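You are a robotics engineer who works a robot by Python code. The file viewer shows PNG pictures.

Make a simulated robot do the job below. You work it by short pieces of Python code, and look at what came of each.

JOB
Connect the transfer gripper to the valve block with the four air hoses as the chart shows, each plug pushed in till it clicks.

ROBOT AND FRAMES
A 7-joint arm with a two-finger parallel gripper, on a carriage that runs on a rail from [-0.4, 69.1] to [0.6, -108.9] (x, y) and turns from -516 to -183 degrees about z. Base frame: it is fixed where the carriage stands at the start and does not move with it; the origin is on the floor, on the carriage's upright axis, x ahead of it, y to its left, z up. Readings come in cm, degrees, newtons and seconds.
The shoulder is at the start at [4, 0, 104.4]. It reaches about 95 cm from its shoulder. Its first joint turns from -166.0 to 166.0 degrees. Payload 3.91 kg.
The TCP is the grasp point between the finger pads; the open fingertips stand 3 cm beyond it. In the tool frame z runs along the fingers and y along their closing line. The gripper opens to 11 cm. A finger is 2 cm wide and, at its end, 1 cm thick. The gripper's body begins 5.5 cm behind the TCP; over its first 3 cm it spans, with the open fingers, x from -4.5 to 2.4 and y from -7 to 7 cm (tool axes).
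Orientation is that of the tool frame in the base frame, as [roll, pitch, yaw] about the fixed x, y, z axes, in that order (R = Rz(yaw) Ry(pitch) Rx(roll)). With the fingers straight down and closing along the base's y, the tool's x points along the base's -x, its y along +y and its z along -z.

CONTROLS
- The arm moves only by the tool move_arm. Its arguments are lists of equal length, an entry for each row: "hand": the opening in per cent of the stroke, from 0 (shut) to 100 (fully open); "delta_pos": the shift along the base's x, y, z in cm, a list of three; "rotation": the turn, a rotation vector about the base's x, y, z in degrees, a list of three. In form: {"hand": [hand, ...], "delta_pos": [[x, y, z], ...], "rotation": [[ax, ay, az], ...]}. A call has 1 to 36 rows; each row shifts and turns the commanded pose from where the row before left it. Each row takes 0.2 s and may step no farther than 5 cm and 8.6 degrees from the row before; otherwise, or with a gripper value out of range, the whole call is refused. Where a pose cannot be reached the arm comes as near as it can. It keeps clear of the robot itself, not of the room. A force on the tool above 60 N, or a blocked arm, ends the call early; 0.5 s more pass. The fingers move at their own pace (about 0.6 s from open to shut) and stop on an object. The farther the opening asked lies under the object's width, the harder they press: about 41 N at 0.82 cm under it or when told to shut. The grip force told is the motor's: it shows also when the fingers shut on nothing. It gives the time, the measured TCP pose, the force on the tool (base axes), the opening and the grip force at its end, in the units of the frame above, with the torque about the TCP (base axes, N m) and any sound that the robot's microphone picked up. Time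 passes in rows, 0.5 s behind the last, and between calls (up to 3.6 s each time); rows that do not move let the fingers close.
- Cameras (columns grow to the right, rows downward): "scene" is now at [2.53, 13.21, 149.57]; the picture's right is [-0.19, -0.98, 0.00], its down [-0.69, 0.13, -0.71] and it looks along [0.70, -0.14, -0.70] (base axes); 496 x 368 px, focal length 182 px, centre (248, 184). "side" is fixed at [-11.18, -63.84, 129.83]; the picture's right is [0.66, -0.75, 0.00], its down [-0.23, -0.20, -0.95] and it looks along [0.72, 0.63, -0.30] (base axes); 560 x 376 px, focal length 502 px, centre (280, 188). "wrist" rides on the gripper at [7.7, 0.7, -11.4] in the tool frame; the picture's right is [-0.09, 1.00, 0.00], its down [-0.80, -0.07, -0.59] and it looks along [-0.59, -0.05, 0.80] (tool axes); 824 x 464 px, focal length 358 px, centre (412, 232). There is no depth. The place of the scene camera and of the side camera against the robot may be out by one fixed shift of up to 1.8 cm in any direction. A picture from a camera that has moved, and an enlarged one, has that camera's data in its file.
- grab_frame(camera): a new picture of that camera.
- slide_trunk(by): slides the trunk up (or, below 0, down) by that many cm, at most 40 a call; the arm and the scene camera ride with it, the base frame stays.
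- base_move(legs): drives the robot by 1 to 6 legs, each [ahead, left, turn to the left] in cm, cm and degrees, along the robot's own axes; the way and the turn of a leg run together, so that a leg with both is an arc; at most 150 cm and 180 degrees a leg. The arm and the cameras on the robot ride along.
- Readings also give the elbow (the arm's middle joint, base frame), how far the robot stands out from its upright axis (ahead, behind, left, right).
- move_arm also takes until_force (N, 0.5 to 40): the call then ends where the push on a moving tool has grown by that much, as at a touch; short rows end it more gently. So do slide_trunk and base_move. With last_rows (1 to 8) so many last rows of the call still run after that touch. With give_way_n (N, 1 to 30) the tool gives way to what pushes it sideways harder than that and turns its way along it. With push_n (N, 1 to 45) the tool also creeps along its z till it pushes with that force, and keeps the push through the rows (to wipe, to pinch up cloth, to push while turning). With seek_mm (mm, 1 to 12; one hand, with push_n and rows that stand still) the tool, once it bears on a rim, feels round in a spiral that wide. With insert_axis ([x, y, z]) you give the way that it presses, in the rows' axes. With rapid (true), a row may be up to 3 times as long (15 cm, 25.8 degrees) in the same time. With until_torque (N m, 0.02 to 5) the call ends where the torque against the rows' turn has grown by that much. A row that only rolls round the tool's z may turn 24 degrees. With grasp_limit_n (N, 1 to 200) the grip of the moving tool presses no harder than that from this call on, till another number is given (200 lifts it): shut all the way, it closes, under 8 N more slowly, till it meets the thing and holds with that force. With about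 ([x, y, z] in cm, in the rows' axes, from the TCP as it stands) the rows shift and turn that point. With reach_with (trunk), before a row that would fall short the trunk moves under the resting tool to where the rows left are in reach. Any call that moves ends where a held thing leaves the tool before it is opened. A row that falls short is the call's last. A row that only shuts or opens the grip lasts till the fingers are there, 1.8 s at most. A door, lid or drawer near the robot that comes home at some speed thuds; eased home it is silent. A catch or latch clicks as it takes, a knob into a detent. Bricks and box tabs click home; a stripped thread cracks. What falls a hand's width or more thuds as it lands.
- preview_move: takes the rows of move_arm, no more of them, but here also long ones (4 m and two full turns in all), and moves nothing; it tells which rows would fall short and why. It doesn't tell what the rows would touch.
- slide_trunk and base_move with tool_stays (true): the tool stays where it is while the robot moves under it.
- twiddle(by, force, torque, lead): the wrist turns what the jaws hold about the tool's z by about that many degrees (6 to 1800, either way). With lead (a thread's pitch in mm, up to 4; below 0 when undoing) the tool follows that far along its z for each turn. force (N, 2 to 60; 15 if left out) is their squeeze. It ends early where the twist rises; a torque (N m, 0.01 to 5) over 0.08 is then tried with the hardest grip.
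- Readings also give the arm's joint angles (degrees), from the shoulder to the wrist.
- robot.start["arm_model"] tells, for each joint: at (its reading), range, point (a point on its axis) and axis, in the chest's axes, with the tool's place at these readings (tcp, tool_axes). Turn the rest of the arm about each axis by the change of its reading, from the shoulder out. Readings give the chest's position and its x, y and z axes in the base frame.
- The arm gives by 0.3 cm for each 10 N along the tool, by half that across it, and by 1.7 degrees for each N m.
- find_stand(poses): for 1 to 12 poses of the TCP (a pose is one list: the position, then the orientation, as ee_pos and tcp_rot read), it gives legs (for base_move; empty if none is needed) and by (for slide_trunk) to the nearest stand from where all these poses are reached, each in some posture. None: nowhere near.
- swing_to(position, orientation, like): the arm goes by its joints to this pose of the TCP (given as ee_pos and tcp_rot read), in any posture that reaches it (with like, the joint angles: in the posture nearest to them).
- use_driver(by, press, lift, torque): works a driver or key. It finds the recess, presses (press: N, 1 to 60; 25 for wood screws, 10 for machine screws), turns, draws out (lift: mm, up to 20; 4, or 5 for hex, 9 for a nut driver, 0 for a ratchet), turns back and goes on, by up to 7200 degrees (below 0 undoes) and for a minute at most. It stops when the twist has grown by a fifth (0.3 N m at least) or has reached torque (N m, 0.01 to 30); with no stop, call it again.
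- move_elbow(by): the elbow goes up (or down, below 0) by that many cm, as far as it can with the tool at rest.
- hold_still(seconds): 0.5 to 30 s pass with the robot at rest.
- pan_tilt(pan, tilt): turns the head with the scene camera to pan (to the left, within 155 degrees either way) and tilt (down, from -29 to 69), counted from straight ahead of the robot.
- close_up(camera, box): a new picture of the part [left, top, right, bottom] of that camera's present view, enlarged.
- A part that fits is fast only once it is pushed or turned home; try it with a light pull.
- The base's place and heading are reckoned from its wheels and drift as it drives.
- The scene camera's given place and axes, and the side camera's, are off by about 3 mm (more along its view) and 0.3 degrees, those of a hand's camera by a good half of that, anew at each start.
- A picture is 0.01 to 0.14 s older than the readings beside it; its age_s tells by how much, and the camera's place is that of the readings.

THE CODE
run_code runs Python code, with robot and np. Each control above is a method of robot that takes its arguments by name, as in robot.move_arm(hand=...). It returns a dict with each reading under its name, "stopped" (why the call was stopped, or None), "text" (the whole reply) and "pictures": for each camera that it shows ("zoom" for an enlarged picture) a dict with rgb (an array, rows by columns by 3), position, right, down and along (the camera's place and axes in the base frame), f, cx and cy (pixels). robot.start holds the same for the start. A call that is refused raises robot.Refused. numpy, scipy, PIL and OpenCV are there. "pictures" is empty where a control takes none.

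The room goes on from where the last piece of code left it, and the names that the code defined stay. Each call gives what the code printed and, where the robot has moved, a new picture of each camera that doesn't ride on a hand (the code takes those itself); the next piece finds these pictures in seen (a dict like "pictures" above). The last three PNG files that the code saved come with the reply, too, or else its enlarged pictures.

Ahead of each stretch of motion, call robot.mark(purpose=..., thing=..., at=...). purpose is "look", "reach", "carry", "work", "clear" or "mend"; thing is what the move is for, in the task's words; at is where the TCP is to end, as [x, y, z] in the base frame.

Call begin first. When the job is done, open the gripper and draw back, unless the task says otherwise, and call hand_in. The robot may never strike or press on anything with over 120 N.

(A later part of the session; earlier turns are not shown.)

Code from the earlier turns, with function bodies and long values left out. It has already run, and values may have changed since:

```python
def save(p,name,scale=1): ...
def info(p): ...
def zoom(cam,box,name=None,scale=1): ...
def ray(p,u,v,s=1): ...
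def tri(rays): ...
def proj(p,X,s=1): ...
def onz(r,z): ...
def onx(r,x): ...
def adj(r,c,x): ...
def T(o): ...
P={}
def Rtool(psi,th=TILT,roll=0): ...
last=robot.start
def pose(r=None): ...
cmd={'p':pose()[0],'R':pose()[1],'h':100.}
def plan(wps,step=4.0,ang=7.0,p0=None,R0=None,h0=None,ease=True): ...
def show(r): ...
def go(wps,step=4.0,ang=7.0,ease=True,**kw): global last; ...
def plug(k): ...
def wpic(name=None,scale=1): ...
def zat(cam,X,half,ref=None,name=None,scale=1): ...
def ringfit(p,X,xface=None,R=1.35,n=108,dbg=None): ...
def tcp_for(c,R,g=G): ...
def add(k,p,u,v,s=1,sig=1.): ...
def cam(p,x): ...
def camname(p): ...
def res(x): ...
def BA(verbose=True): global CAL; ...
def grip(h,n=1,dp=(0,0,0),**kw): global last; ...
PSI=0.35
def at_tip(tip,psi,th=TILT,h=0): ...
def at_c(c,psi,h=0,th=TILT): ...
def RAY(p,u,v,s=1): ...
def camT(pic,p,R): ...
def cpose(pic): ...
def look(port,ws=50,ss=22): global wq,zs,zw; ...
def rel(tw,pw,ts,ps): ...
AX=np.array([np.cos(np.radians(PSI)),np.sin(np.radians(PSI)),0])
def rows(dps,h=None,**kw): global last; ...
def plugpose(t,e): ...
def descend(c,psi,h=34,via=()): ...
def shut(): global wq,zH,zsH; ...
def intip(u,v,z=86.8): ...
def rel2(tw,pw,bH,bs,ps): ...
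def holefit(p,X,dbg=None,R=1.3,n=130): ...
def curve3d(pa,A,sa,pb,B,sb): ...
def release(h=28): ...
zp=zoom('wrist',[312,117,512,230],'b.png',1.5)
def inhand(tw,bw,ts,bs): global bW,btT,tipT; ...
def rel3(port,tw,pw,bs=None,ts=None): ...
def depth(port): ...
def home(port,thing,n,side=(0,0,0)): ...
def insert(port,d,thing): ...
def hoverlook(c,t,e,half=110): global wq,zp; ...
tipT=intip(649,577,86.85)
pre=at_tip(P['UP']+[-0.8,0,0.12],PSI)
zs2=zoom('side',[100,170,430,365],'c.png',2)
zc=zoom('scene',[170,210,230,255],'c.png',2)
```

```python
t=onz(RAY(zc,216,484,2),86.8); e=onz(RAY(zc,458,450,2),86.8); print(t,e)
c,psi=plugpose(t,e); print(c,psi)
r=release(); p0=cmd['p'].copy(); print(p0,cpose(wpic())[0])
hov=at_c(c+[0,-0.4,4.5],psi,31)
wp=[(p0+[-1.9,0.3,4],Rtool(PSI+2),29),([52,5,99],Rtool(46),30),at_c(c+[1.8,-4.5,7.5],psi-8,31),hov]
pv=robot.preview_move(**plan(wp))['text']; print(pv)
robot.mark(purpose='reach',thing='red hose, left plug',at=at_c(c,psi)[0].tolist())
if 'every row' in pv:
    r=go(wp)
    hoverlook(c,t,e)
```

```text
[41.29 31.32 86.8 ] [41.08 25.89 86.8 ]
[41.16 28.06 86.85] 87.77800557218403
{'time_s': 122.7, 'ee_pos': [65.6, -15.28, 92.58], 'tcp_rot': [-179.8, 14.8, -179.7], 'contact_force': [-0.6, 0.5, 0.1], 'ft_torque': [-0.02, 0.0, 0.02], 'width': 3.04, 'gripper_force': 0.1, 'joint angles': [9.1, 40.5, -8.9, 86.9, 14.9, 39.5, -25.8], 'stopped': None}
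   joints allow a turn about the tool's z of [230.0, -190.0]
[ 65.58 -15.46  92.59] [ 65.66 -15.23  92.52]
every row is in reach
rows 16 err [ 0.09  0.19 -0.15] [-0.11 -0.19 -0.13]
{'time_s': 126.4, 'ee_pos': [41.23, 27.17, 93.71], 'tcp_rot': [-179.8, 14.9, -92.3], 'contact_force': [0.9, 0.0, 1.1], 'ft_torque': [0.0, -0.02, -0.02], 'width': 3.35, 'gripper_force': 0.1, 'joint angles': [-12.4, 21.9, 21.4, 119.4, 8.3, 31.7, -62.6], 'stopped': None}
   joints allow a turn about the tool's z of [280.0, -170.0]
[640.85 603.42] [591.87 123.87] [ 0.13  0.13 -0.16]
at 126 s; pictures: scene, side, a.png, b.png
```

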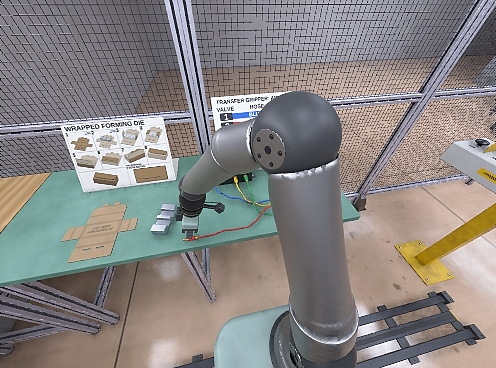

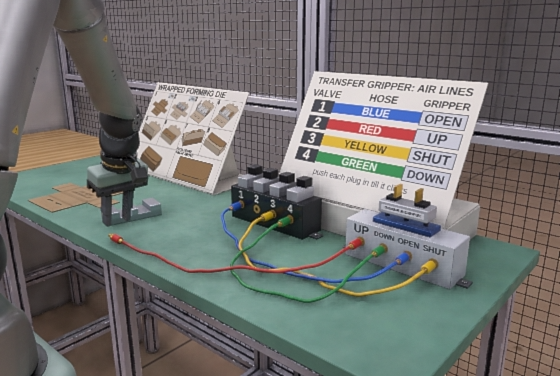

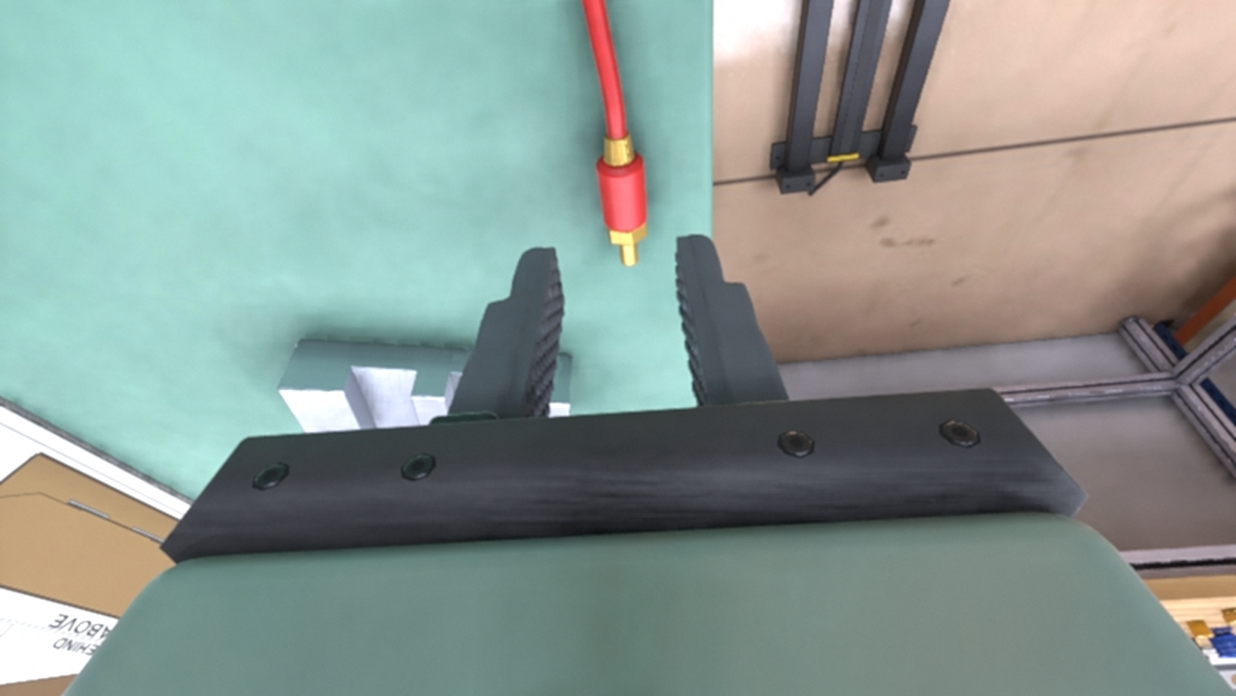

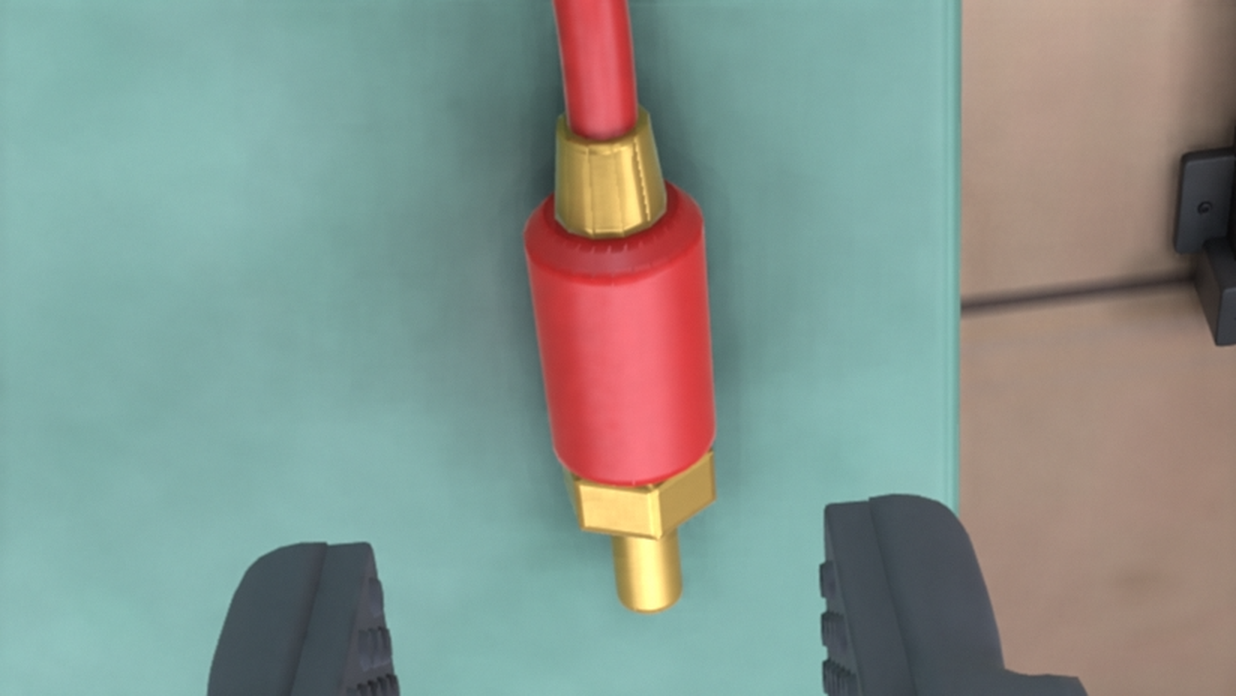

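```python
t=onz(RAY(zp,650,595,1.5),86.8); e=onz(RAY(zp,603,118,1.5),86.8); c,psi=plugpose(t,e); print(t,e,c,psi)
r=descend(c,psi,31)
if not r['stopped']:
    shut()
    if 1.3<last['width']<1.6:
        robot.mark(purpose='carry',thing='red hose, left plug to valve port 2',at=at_tip(P['V2']+[-0.8,0,0],PSI)[0].tolist())
        r=go([at_c([43,26.5,91],83),at_c([52,21,94.5],52),at_c([59.5,15,94],16)],step=2.4,ang=6.5)
        wq=wpic('b.png',1.5)
        zs2=zoom('side',[180,170,470,365],'c.png',2)
```

```text
[41.18 31.22 86.8 ] [40.98 25.85 86.8 ] [41.06 27.99 86.85] 87.84066822502376
rows 5 err [0.05 0.02 0.02] [-0.11 -0.19 -0.19]
{'time_s': 128.6, 'ee_pos': [41.09, 27.33, 89.36], 'tcp_rot': [-179.8, 14.9, -92.3], 'contact_force': [0.6, 0.1, -0.7], 'ft_torque': [-0.02, 0.01, -0.01], 'width': 3.35, 'gripper_force': 0.1, 'joint angles': [-13.5, 27.2, 20.6, 120.7, 7.1, 25.2, -62.5], 'stopped': None}
   joints allow a turn about the tool's z of [280.0, -170.0]
{'time_s': 129.2, 'ee_pos': [41.08, 27.33, 89.35], 'tcp_rot': [-179.8, 14.9, -91.8], 'contact_force': [0.0, 0.1, -0.2], 'ft_torque': [-0.01, 0.03, 0.02], 'width': 1.45, 'gripper_force': 41.2, 'joint angles': [-13.3, 27.3, 20.8, 120.6, 7.0, 25.4, -63.0], 'stopped': None}
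   mean force [0.14, -0.12, 0.16]
   joints allow a turn about the tool's z of [280.0, -170.0]
cpose [41.14 27.42 89.26] cmd [41.04 27.31 89.34]
rows 13 err [-0.03  0.09 -0.03] [-0.12  0.07  0.17]
{'time_s': 132.2, 'ee_pos': [58.82, 14.9, 96.48], 'tcp_rot': [-179.9, 14.9, -163.8], 'contact_force': [0.3, 0.2, 0.2], 'ft_torque': [0.01, 0.0, -0.01], 'width': 1.44, 'gripper_force': 40.7, 'joint angles': [-20.1, 28.3, -6.4, 101.2, 5.8, 35.7, -5.5], 'stopped': None}
   joints allow a turn about the tool's z of [220.0, -220.0]
at 132 s; pictures: scene, side, a.png, b.png, c.png
```

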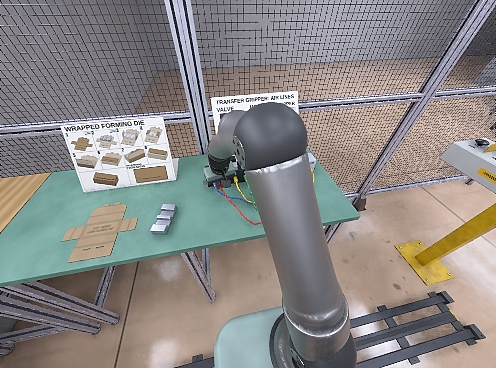

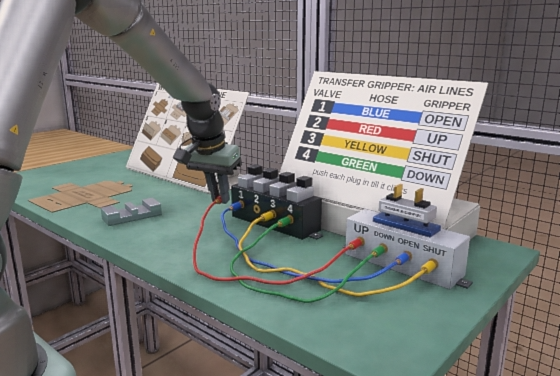

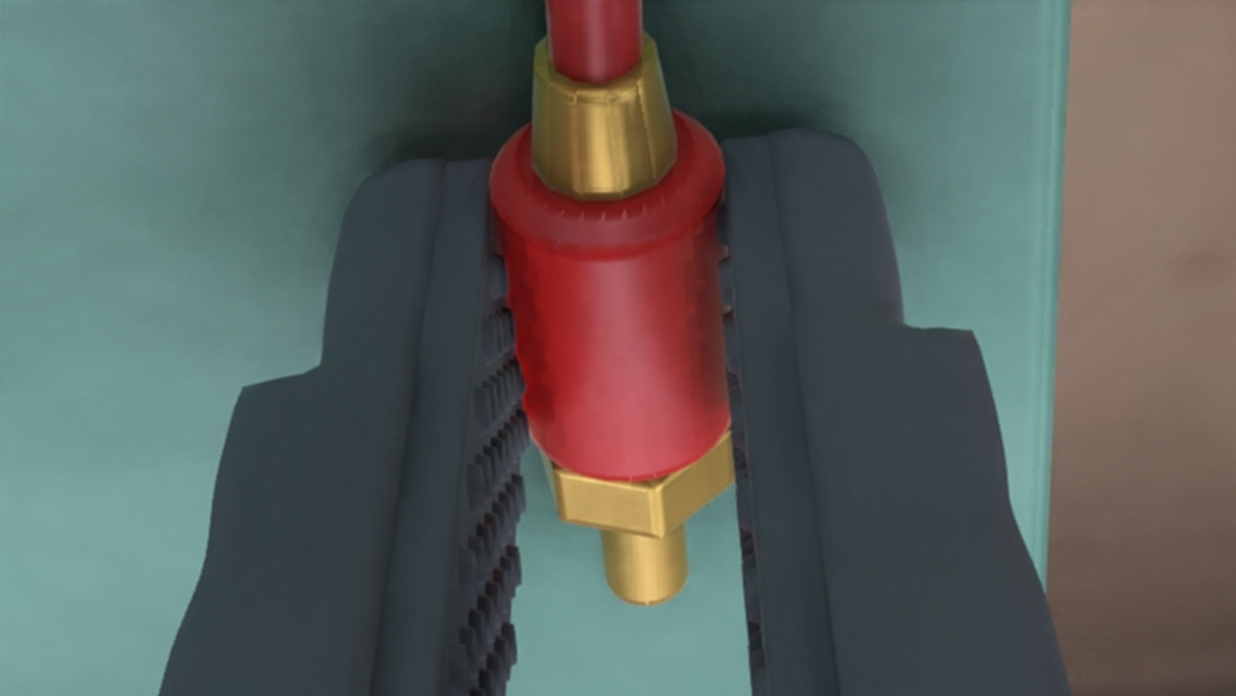

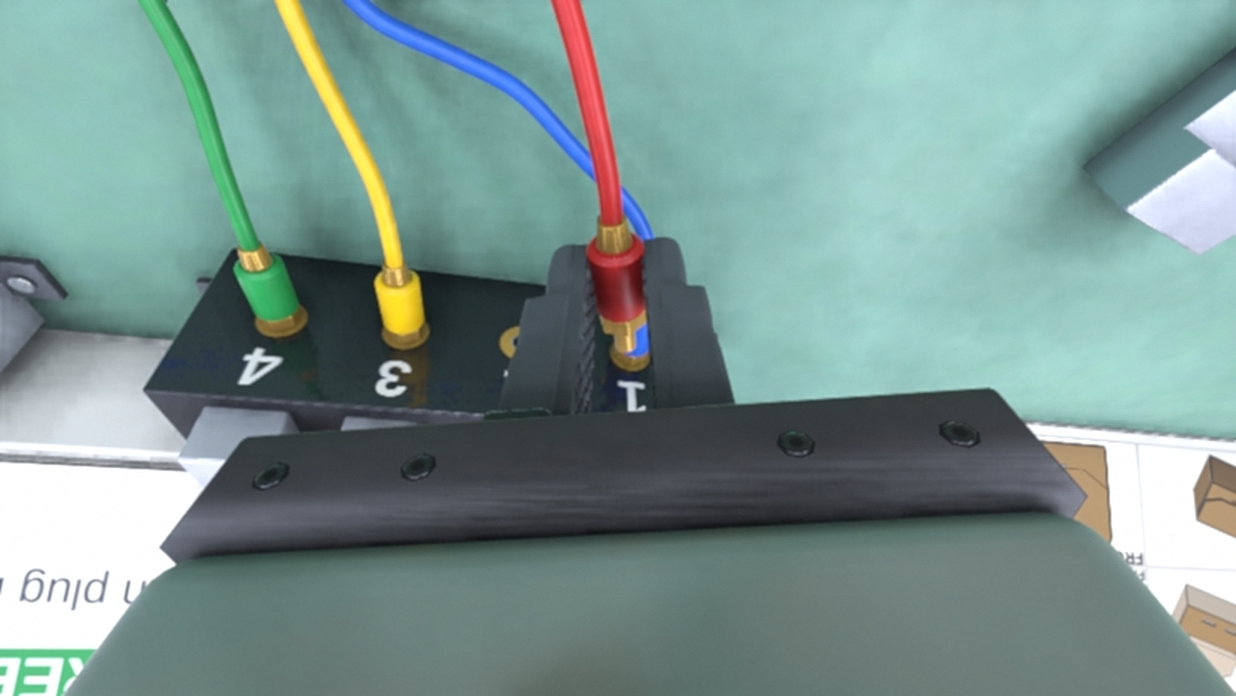

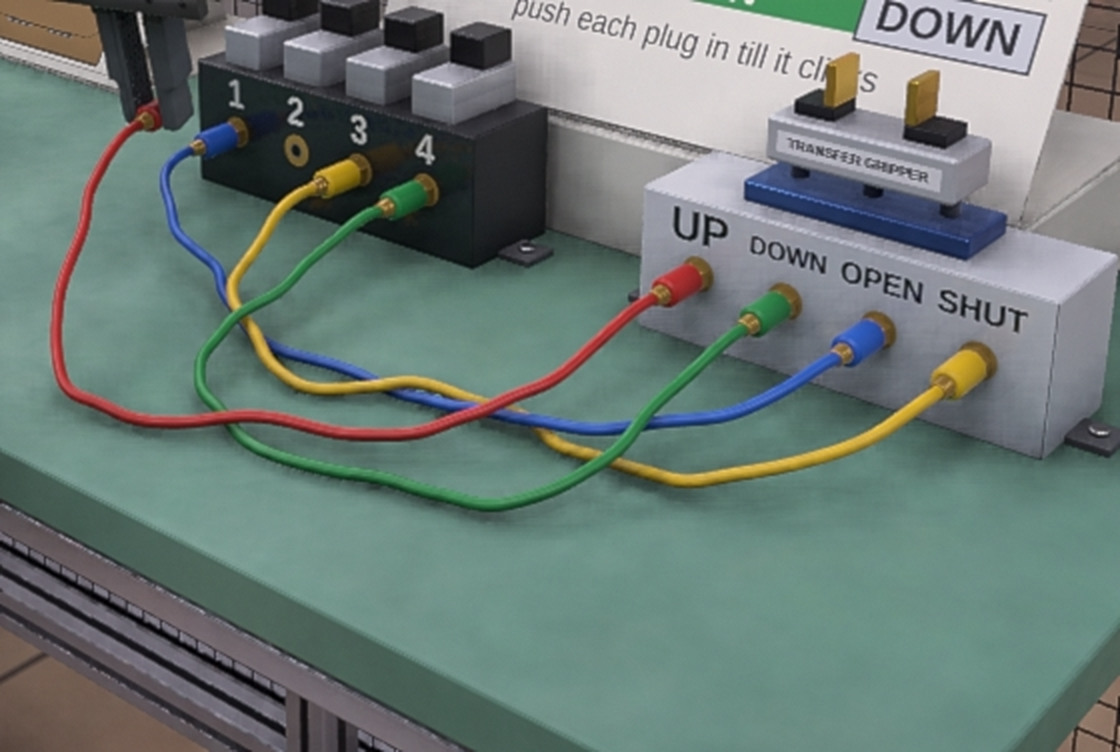

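```python
tipT=intip(647,577,86.8); print(tipT)
pre=at_tip(P['V2']+[-0.8,-0.05,0.13],PSI)
r=go([at_c([62,12.9,92.6],3),at_tip(P['V2']+[-1.7,0,0.5],PSI),pre],step=1.6,ang=6.5)
look('V2')
```

```text
[-3.12 -0.02  3.37]
rows 6 err [ 0.04 -0.02 -0.03] [ 0.   -0.4   0.15]
{'time_s': 133.8, 'ee_pos': [63.3, 12.43, 92.53], 'tcp_rot': [-180.0, 15.4, -179.5], 'contact_force': [-0.7, -0.3, 0.0], 'ft_torque': [0.03, -0.02, 0.0], 'width': 1.44, 'gripper_force': 40.9, 'joint angles': [-21.5, 36.7, -11.8, 94.5, 6.8, 34.5, 7.2], 'stopped': None}
   joints allow a turn about the tool's z of [200.0, -230.0]
tip by pose [67.14 12.45 90.03] port [67.95 12.51 89.99]
wrist: tip [606.9  314.09] port [625.33 391.38]
side: tip [539.64 391.97] port [566.46 382.59]
at 134 s; pictures: scene, side, a.png, b.png
```

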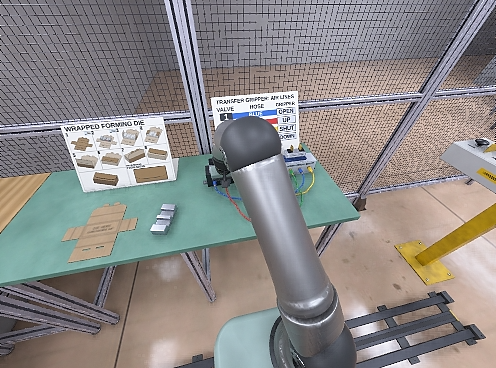

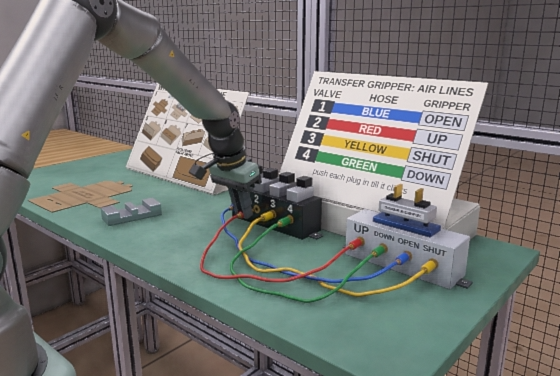

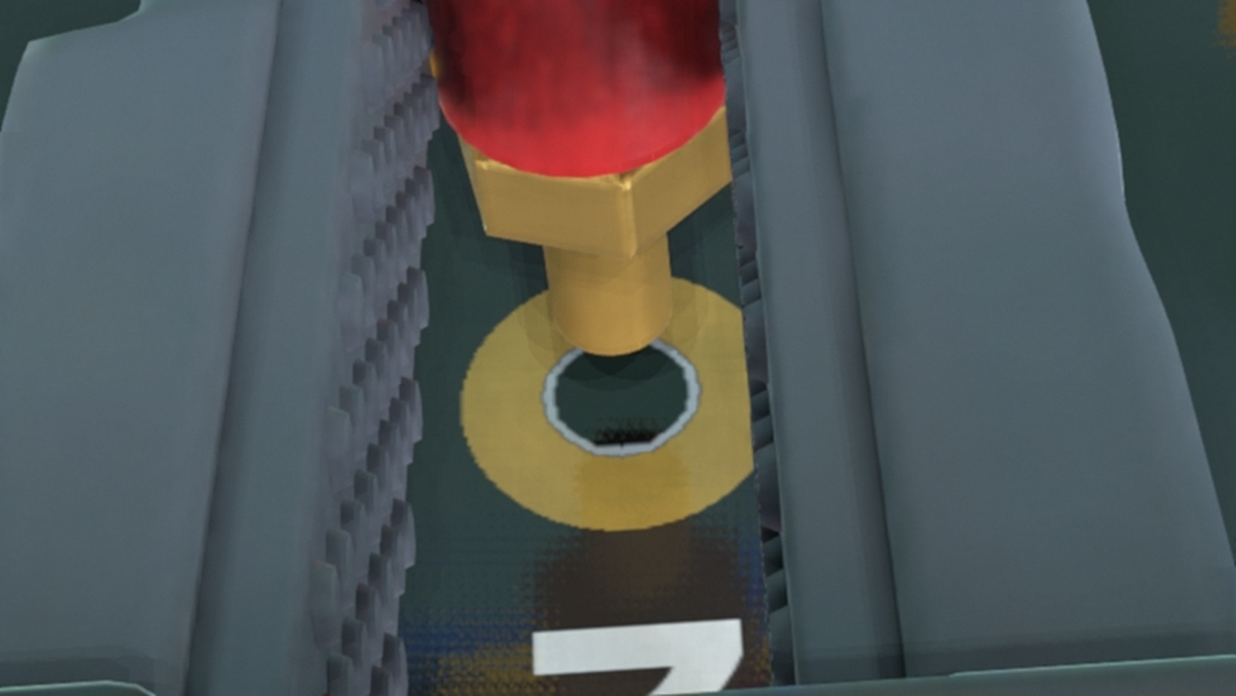

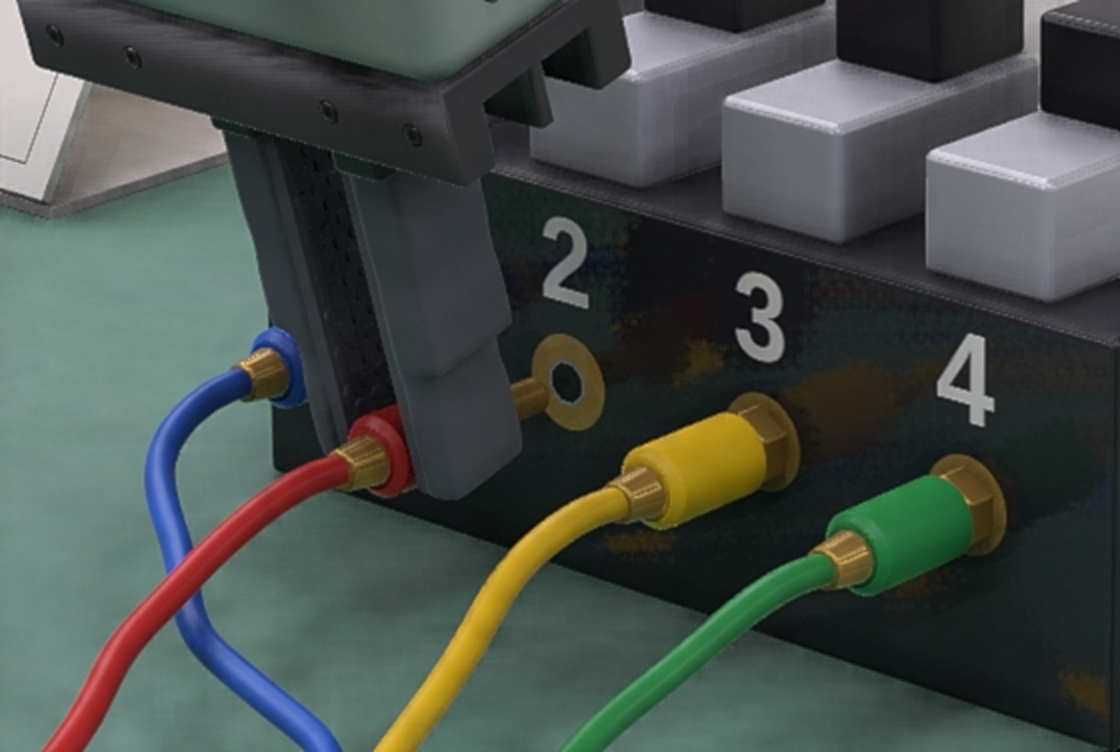

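```python
rel3('V2',(611,320),(622,396),ts=(541,394))
```

```text
port [67.94 12.49 90.  ] [0.02 0.02]
by tip [67.22 12.47 89.98] [0.03 0.03] port-tip [0.73 0.02 0.02]
by grasp [67.16 12.47 90.06] port-tip [ 0.78  0.02 -0.06] [ 0.78  0.02 -0.04]
at 134 s; pictures: none, as the robot has not moved
```

```python
print(insert('V2',np.array([0.74,0.02,0.05]),'red hose, left plug into valve port 2'))
```

```text
{'time_s': 135.4, 'ee_pos': [64.83, 12.52, 92.51], 'tcp_rot': [-180.0, 14.7, -179.8], 'contact_force': [-4.1, -0.6, -0.6], 'ft_torque': [0.03, 0.11, 0.0], 'width': 1.44, 'gripper_force': 41.2, 'joint angles': [-20.8, 38.9, -11.8, 90.4, 7.0, 37.1, 7.3], 'stopped': None}
   joints allow a turn about the tool's z of [200.0, -220.0]
depth 0.769587940664737
{'time_s': 137.1, 'ee_pos': [65.37, 12.57, 92.59], 'tcp_rot': [-179.9, 14.0, -179.8], 'contact_force': [-19.9, -1.5, 4.7], 'ft_torque': [-0.01, 0.31, -0.01], 'width': 1.44, 'gripper_force': 41.5, 'joint angles': [-20.3, 40.1, -11.6, 88.0, 7.1, 39.0, 7.1], 'stopped': None}
   joints allow a turn about the tool's z of [200.0, -220.0]
   heard snap
tip depth 1.3451768702269362
{'time_s': 138.1, 'ee_pos': [65.32, 12.45, 92.47], 'tcp_rot': [179.9, 15.3, -179.8], 'contact_force': [5.2, 0.8, -1.3], 'ft_torque': [0.03, -0.13, 0.0], 'width': 1.44, 'gripper_force': 40.8, 'joint angles': [-20.6, 39.3, -11.6, 89.7, 7.0, 36.8, 7.1], 'stopped': None}
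   joints allow a turn about the tool's z of [200.0, -220.0]
tip by pose [69.27 12.5  90.01] port [67.95 12.51 89.99]
wrist: tip [624.34 420.04] port [608.4  265.84]
side: tip [577.9  375.86] port [530.66 394.39]
True
at 138 s; pictures: scene, side, a.png, b.png
```

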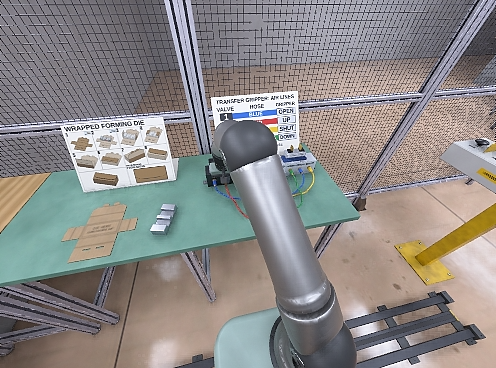

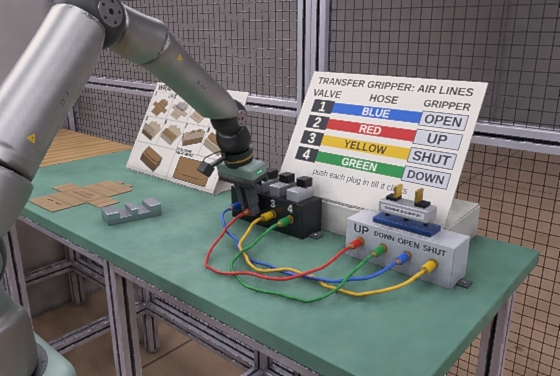

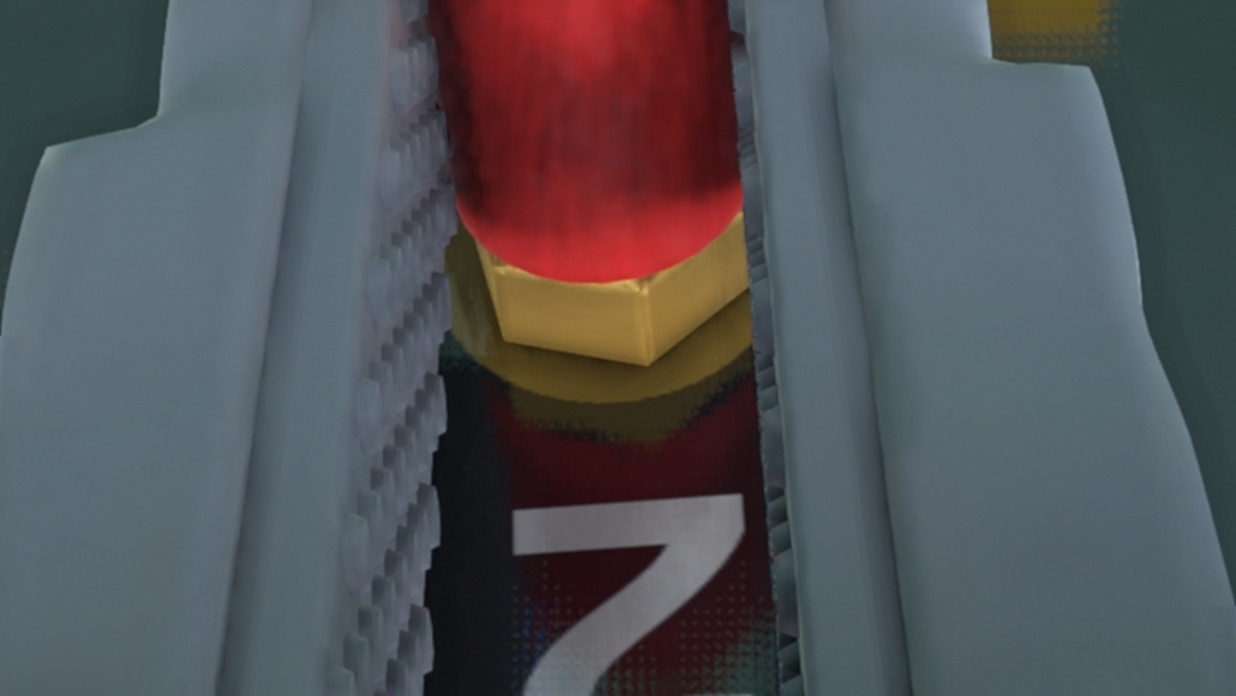

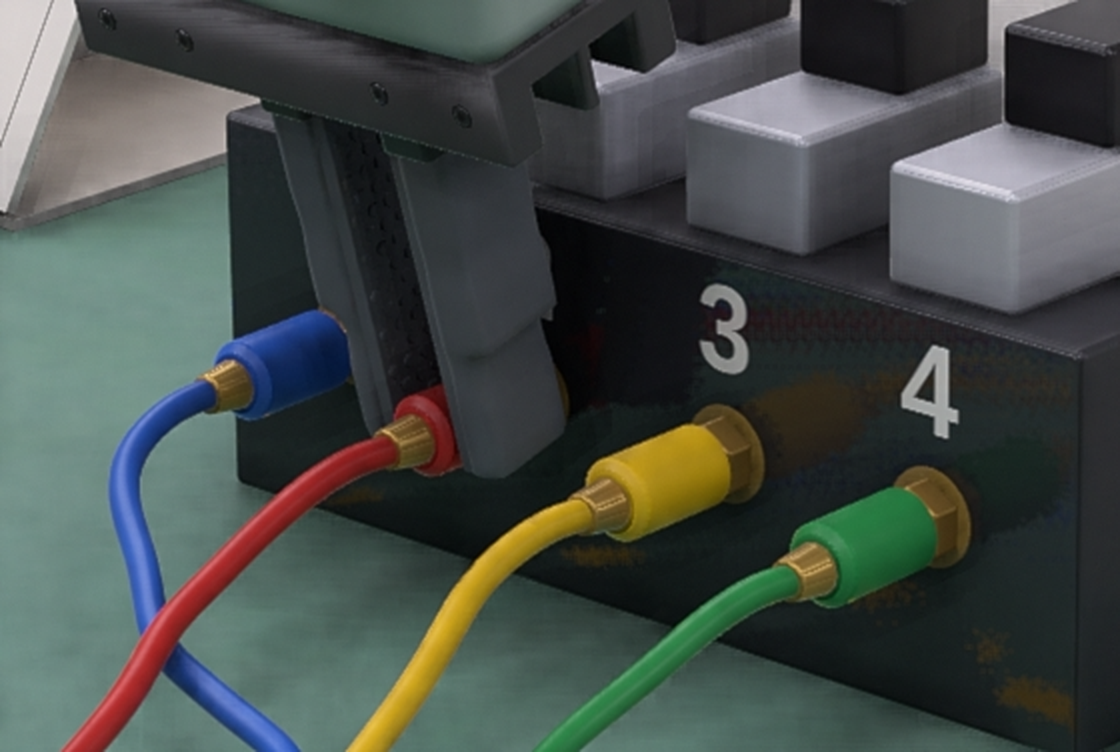

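```python
r=rows([-AX*0.14]); f=r['contact_force'][0]; dep=depth('V2'); print(f,dep)
if f>5.5 and dep>1.15:
    r=release(); p0=cmd['p'].copy()
    robot.mark(purpose='clear',thing='hoses and valve block',at=[50,10,111])
    r=go([(p0+[-1.6,0,4.5],Rtool(PSI),32),([50,10,111],Rtool(PSI,10),100)])
    zf1=zoom('side',[215,170,335,250],'a.png',2)
    zf2=zoom('side',[330,210,460,297],'b.png',2)
    wq=wpic('c.png',1.5)
```

```text
{'time_s': 138.5, 'ee_pos': [65.3, 12.45, 92.46], 'tcp_rot': [179.9, 15.4, -179.8], 'contact_force': [10.5, 1.4, -3.4], 'ft_torque': [-0.02, -0.13, 0.04], 'width': 1.44, 'gripper_force': 41.3, 'joint angles': [-20.7, 39.1, -11.7, 90.0, 7.0, 36.5, 7.2], 'stopped': None}
   joints allow a turn about the tool's z of [200.0, -220.0]
10.5 1.320803854549851
{'time_s': 139.2, 'ee_pos': [65.3, 12.46, 92.47], 'tcp_rot': [179.8, 15.0, -179.8], 'contact_force': [0.9, -0.2, -0.3], 'ft_torque': [-0.01, 0.0, 0.03], 'width': 3.06, 'gripper_force': 0.0, 'joint angles': [-20.4, 39.4, -11.5, 89.4, 7.1, 37.2, 7.1], 'stopped': None}
   joints allow a turn about the tool's z of [200.0, -220.0]
rows 7 err [0.08 0.02 0.  ] [-0.1  -0.1  -0.07]
{'time_s': 141.1, 'ee_pos': [50.08, 10.02, 111.0], 'tcp_rot': [-179.9, 10.1, -179.7], 'contact_force': [-0.3, -0.2, 0.4], 'ft_torque': [0.01, 0.02, 0.0], 'width': 11.01, 'gripper_force': 0.2, 'joint angles': [-27.8, 7.9, -16.0, 105.0, -0.1, 57.6, 11.9], 'stopped': None}
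   joints allow a turn about the tool's z of [160.0, -180.0]
at 141 s; pictures: scene, side, a.png, b.png, c.png
```

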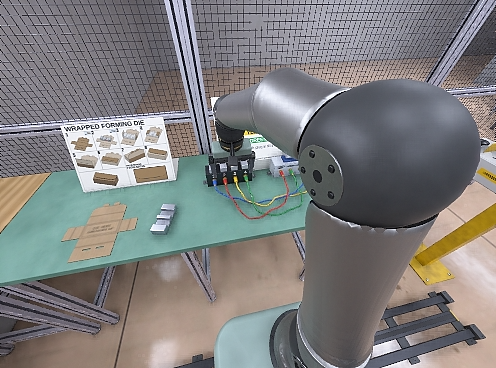

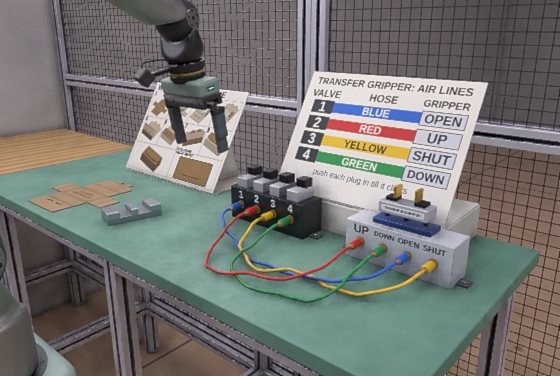

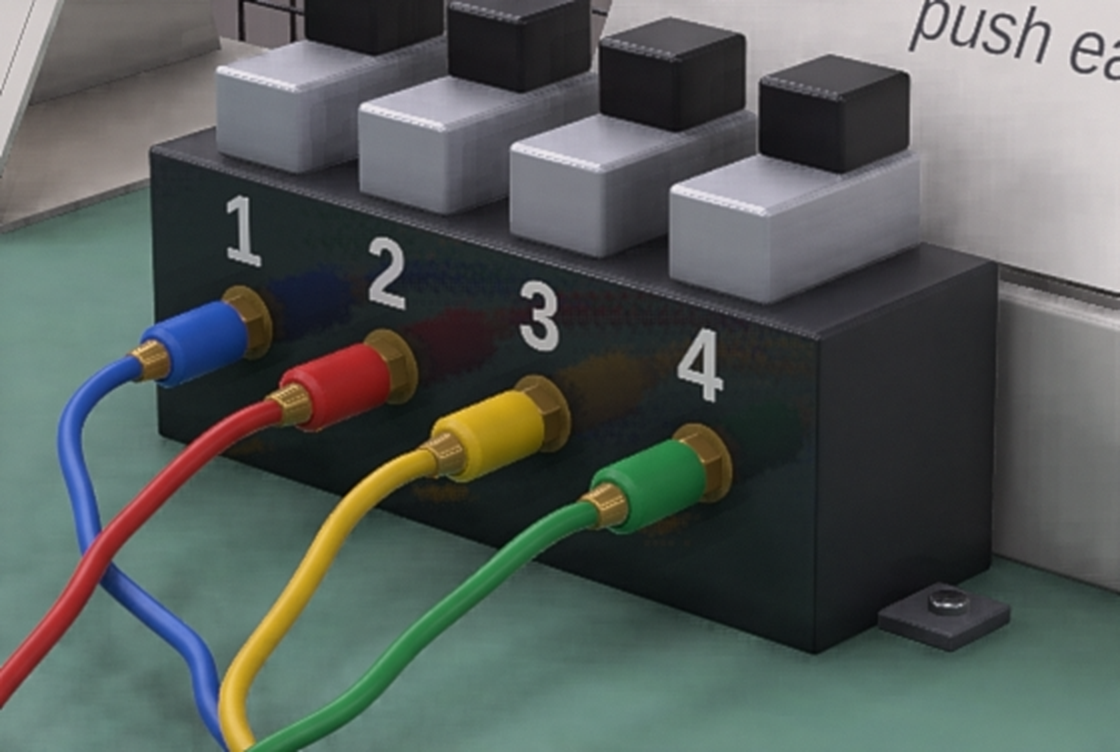

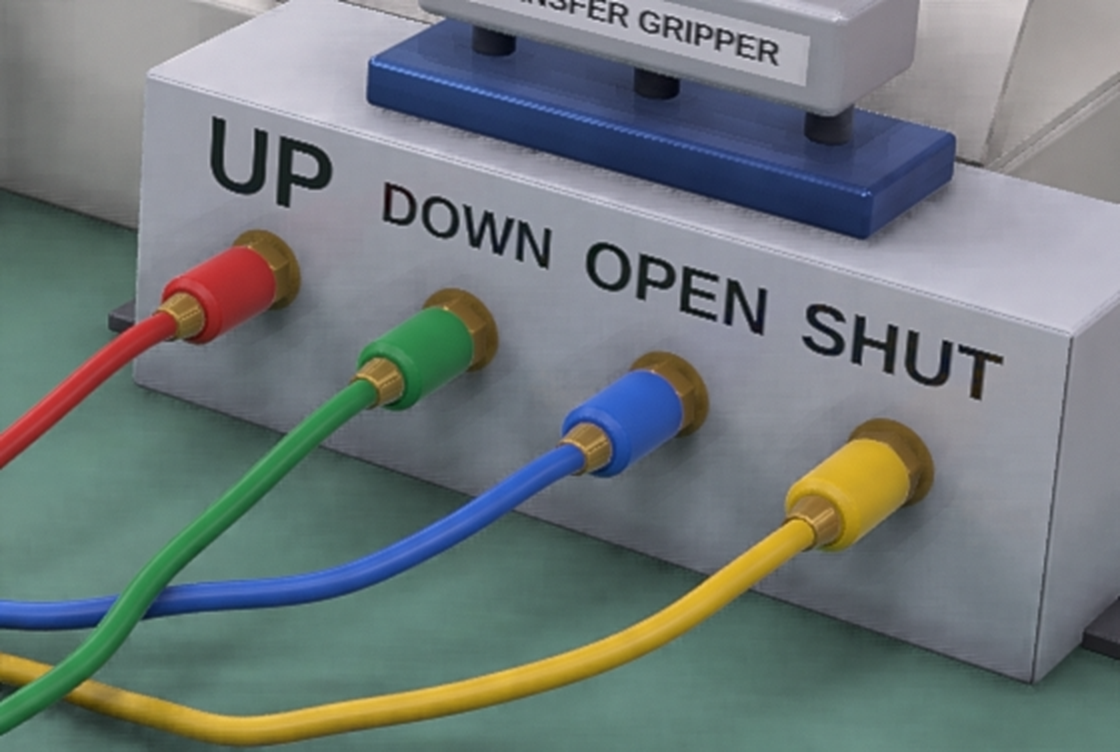

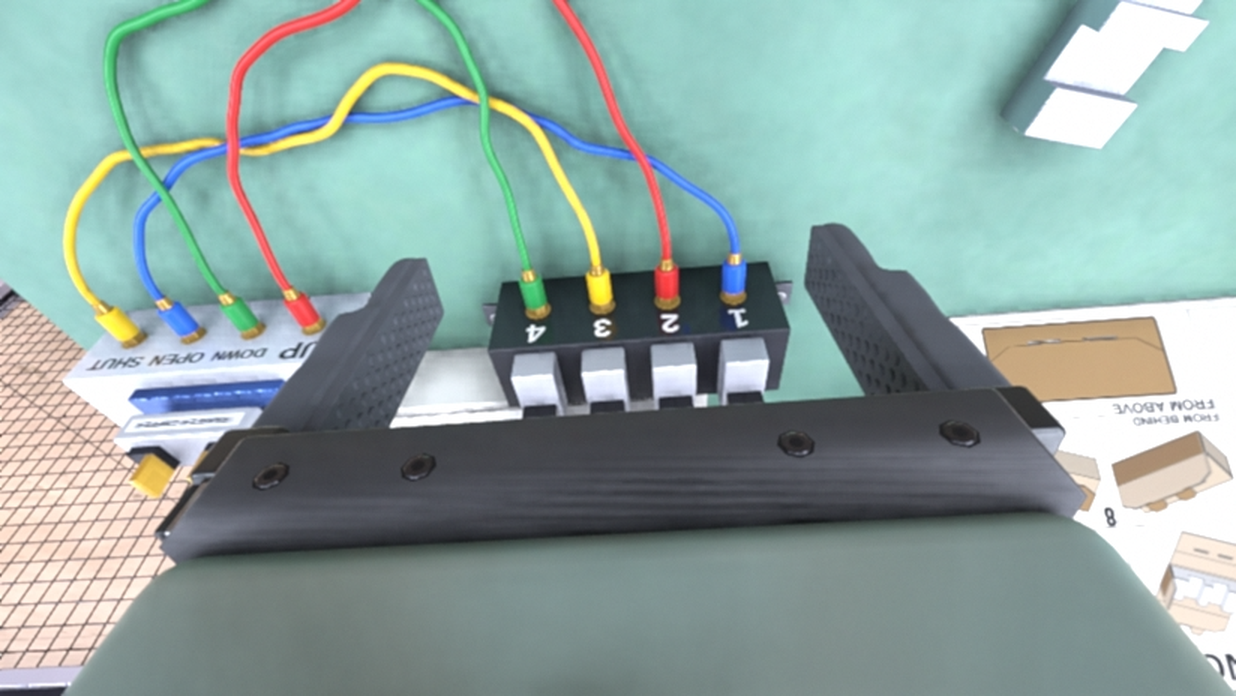

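Request:
hand_in()

```text
Handed in.
```

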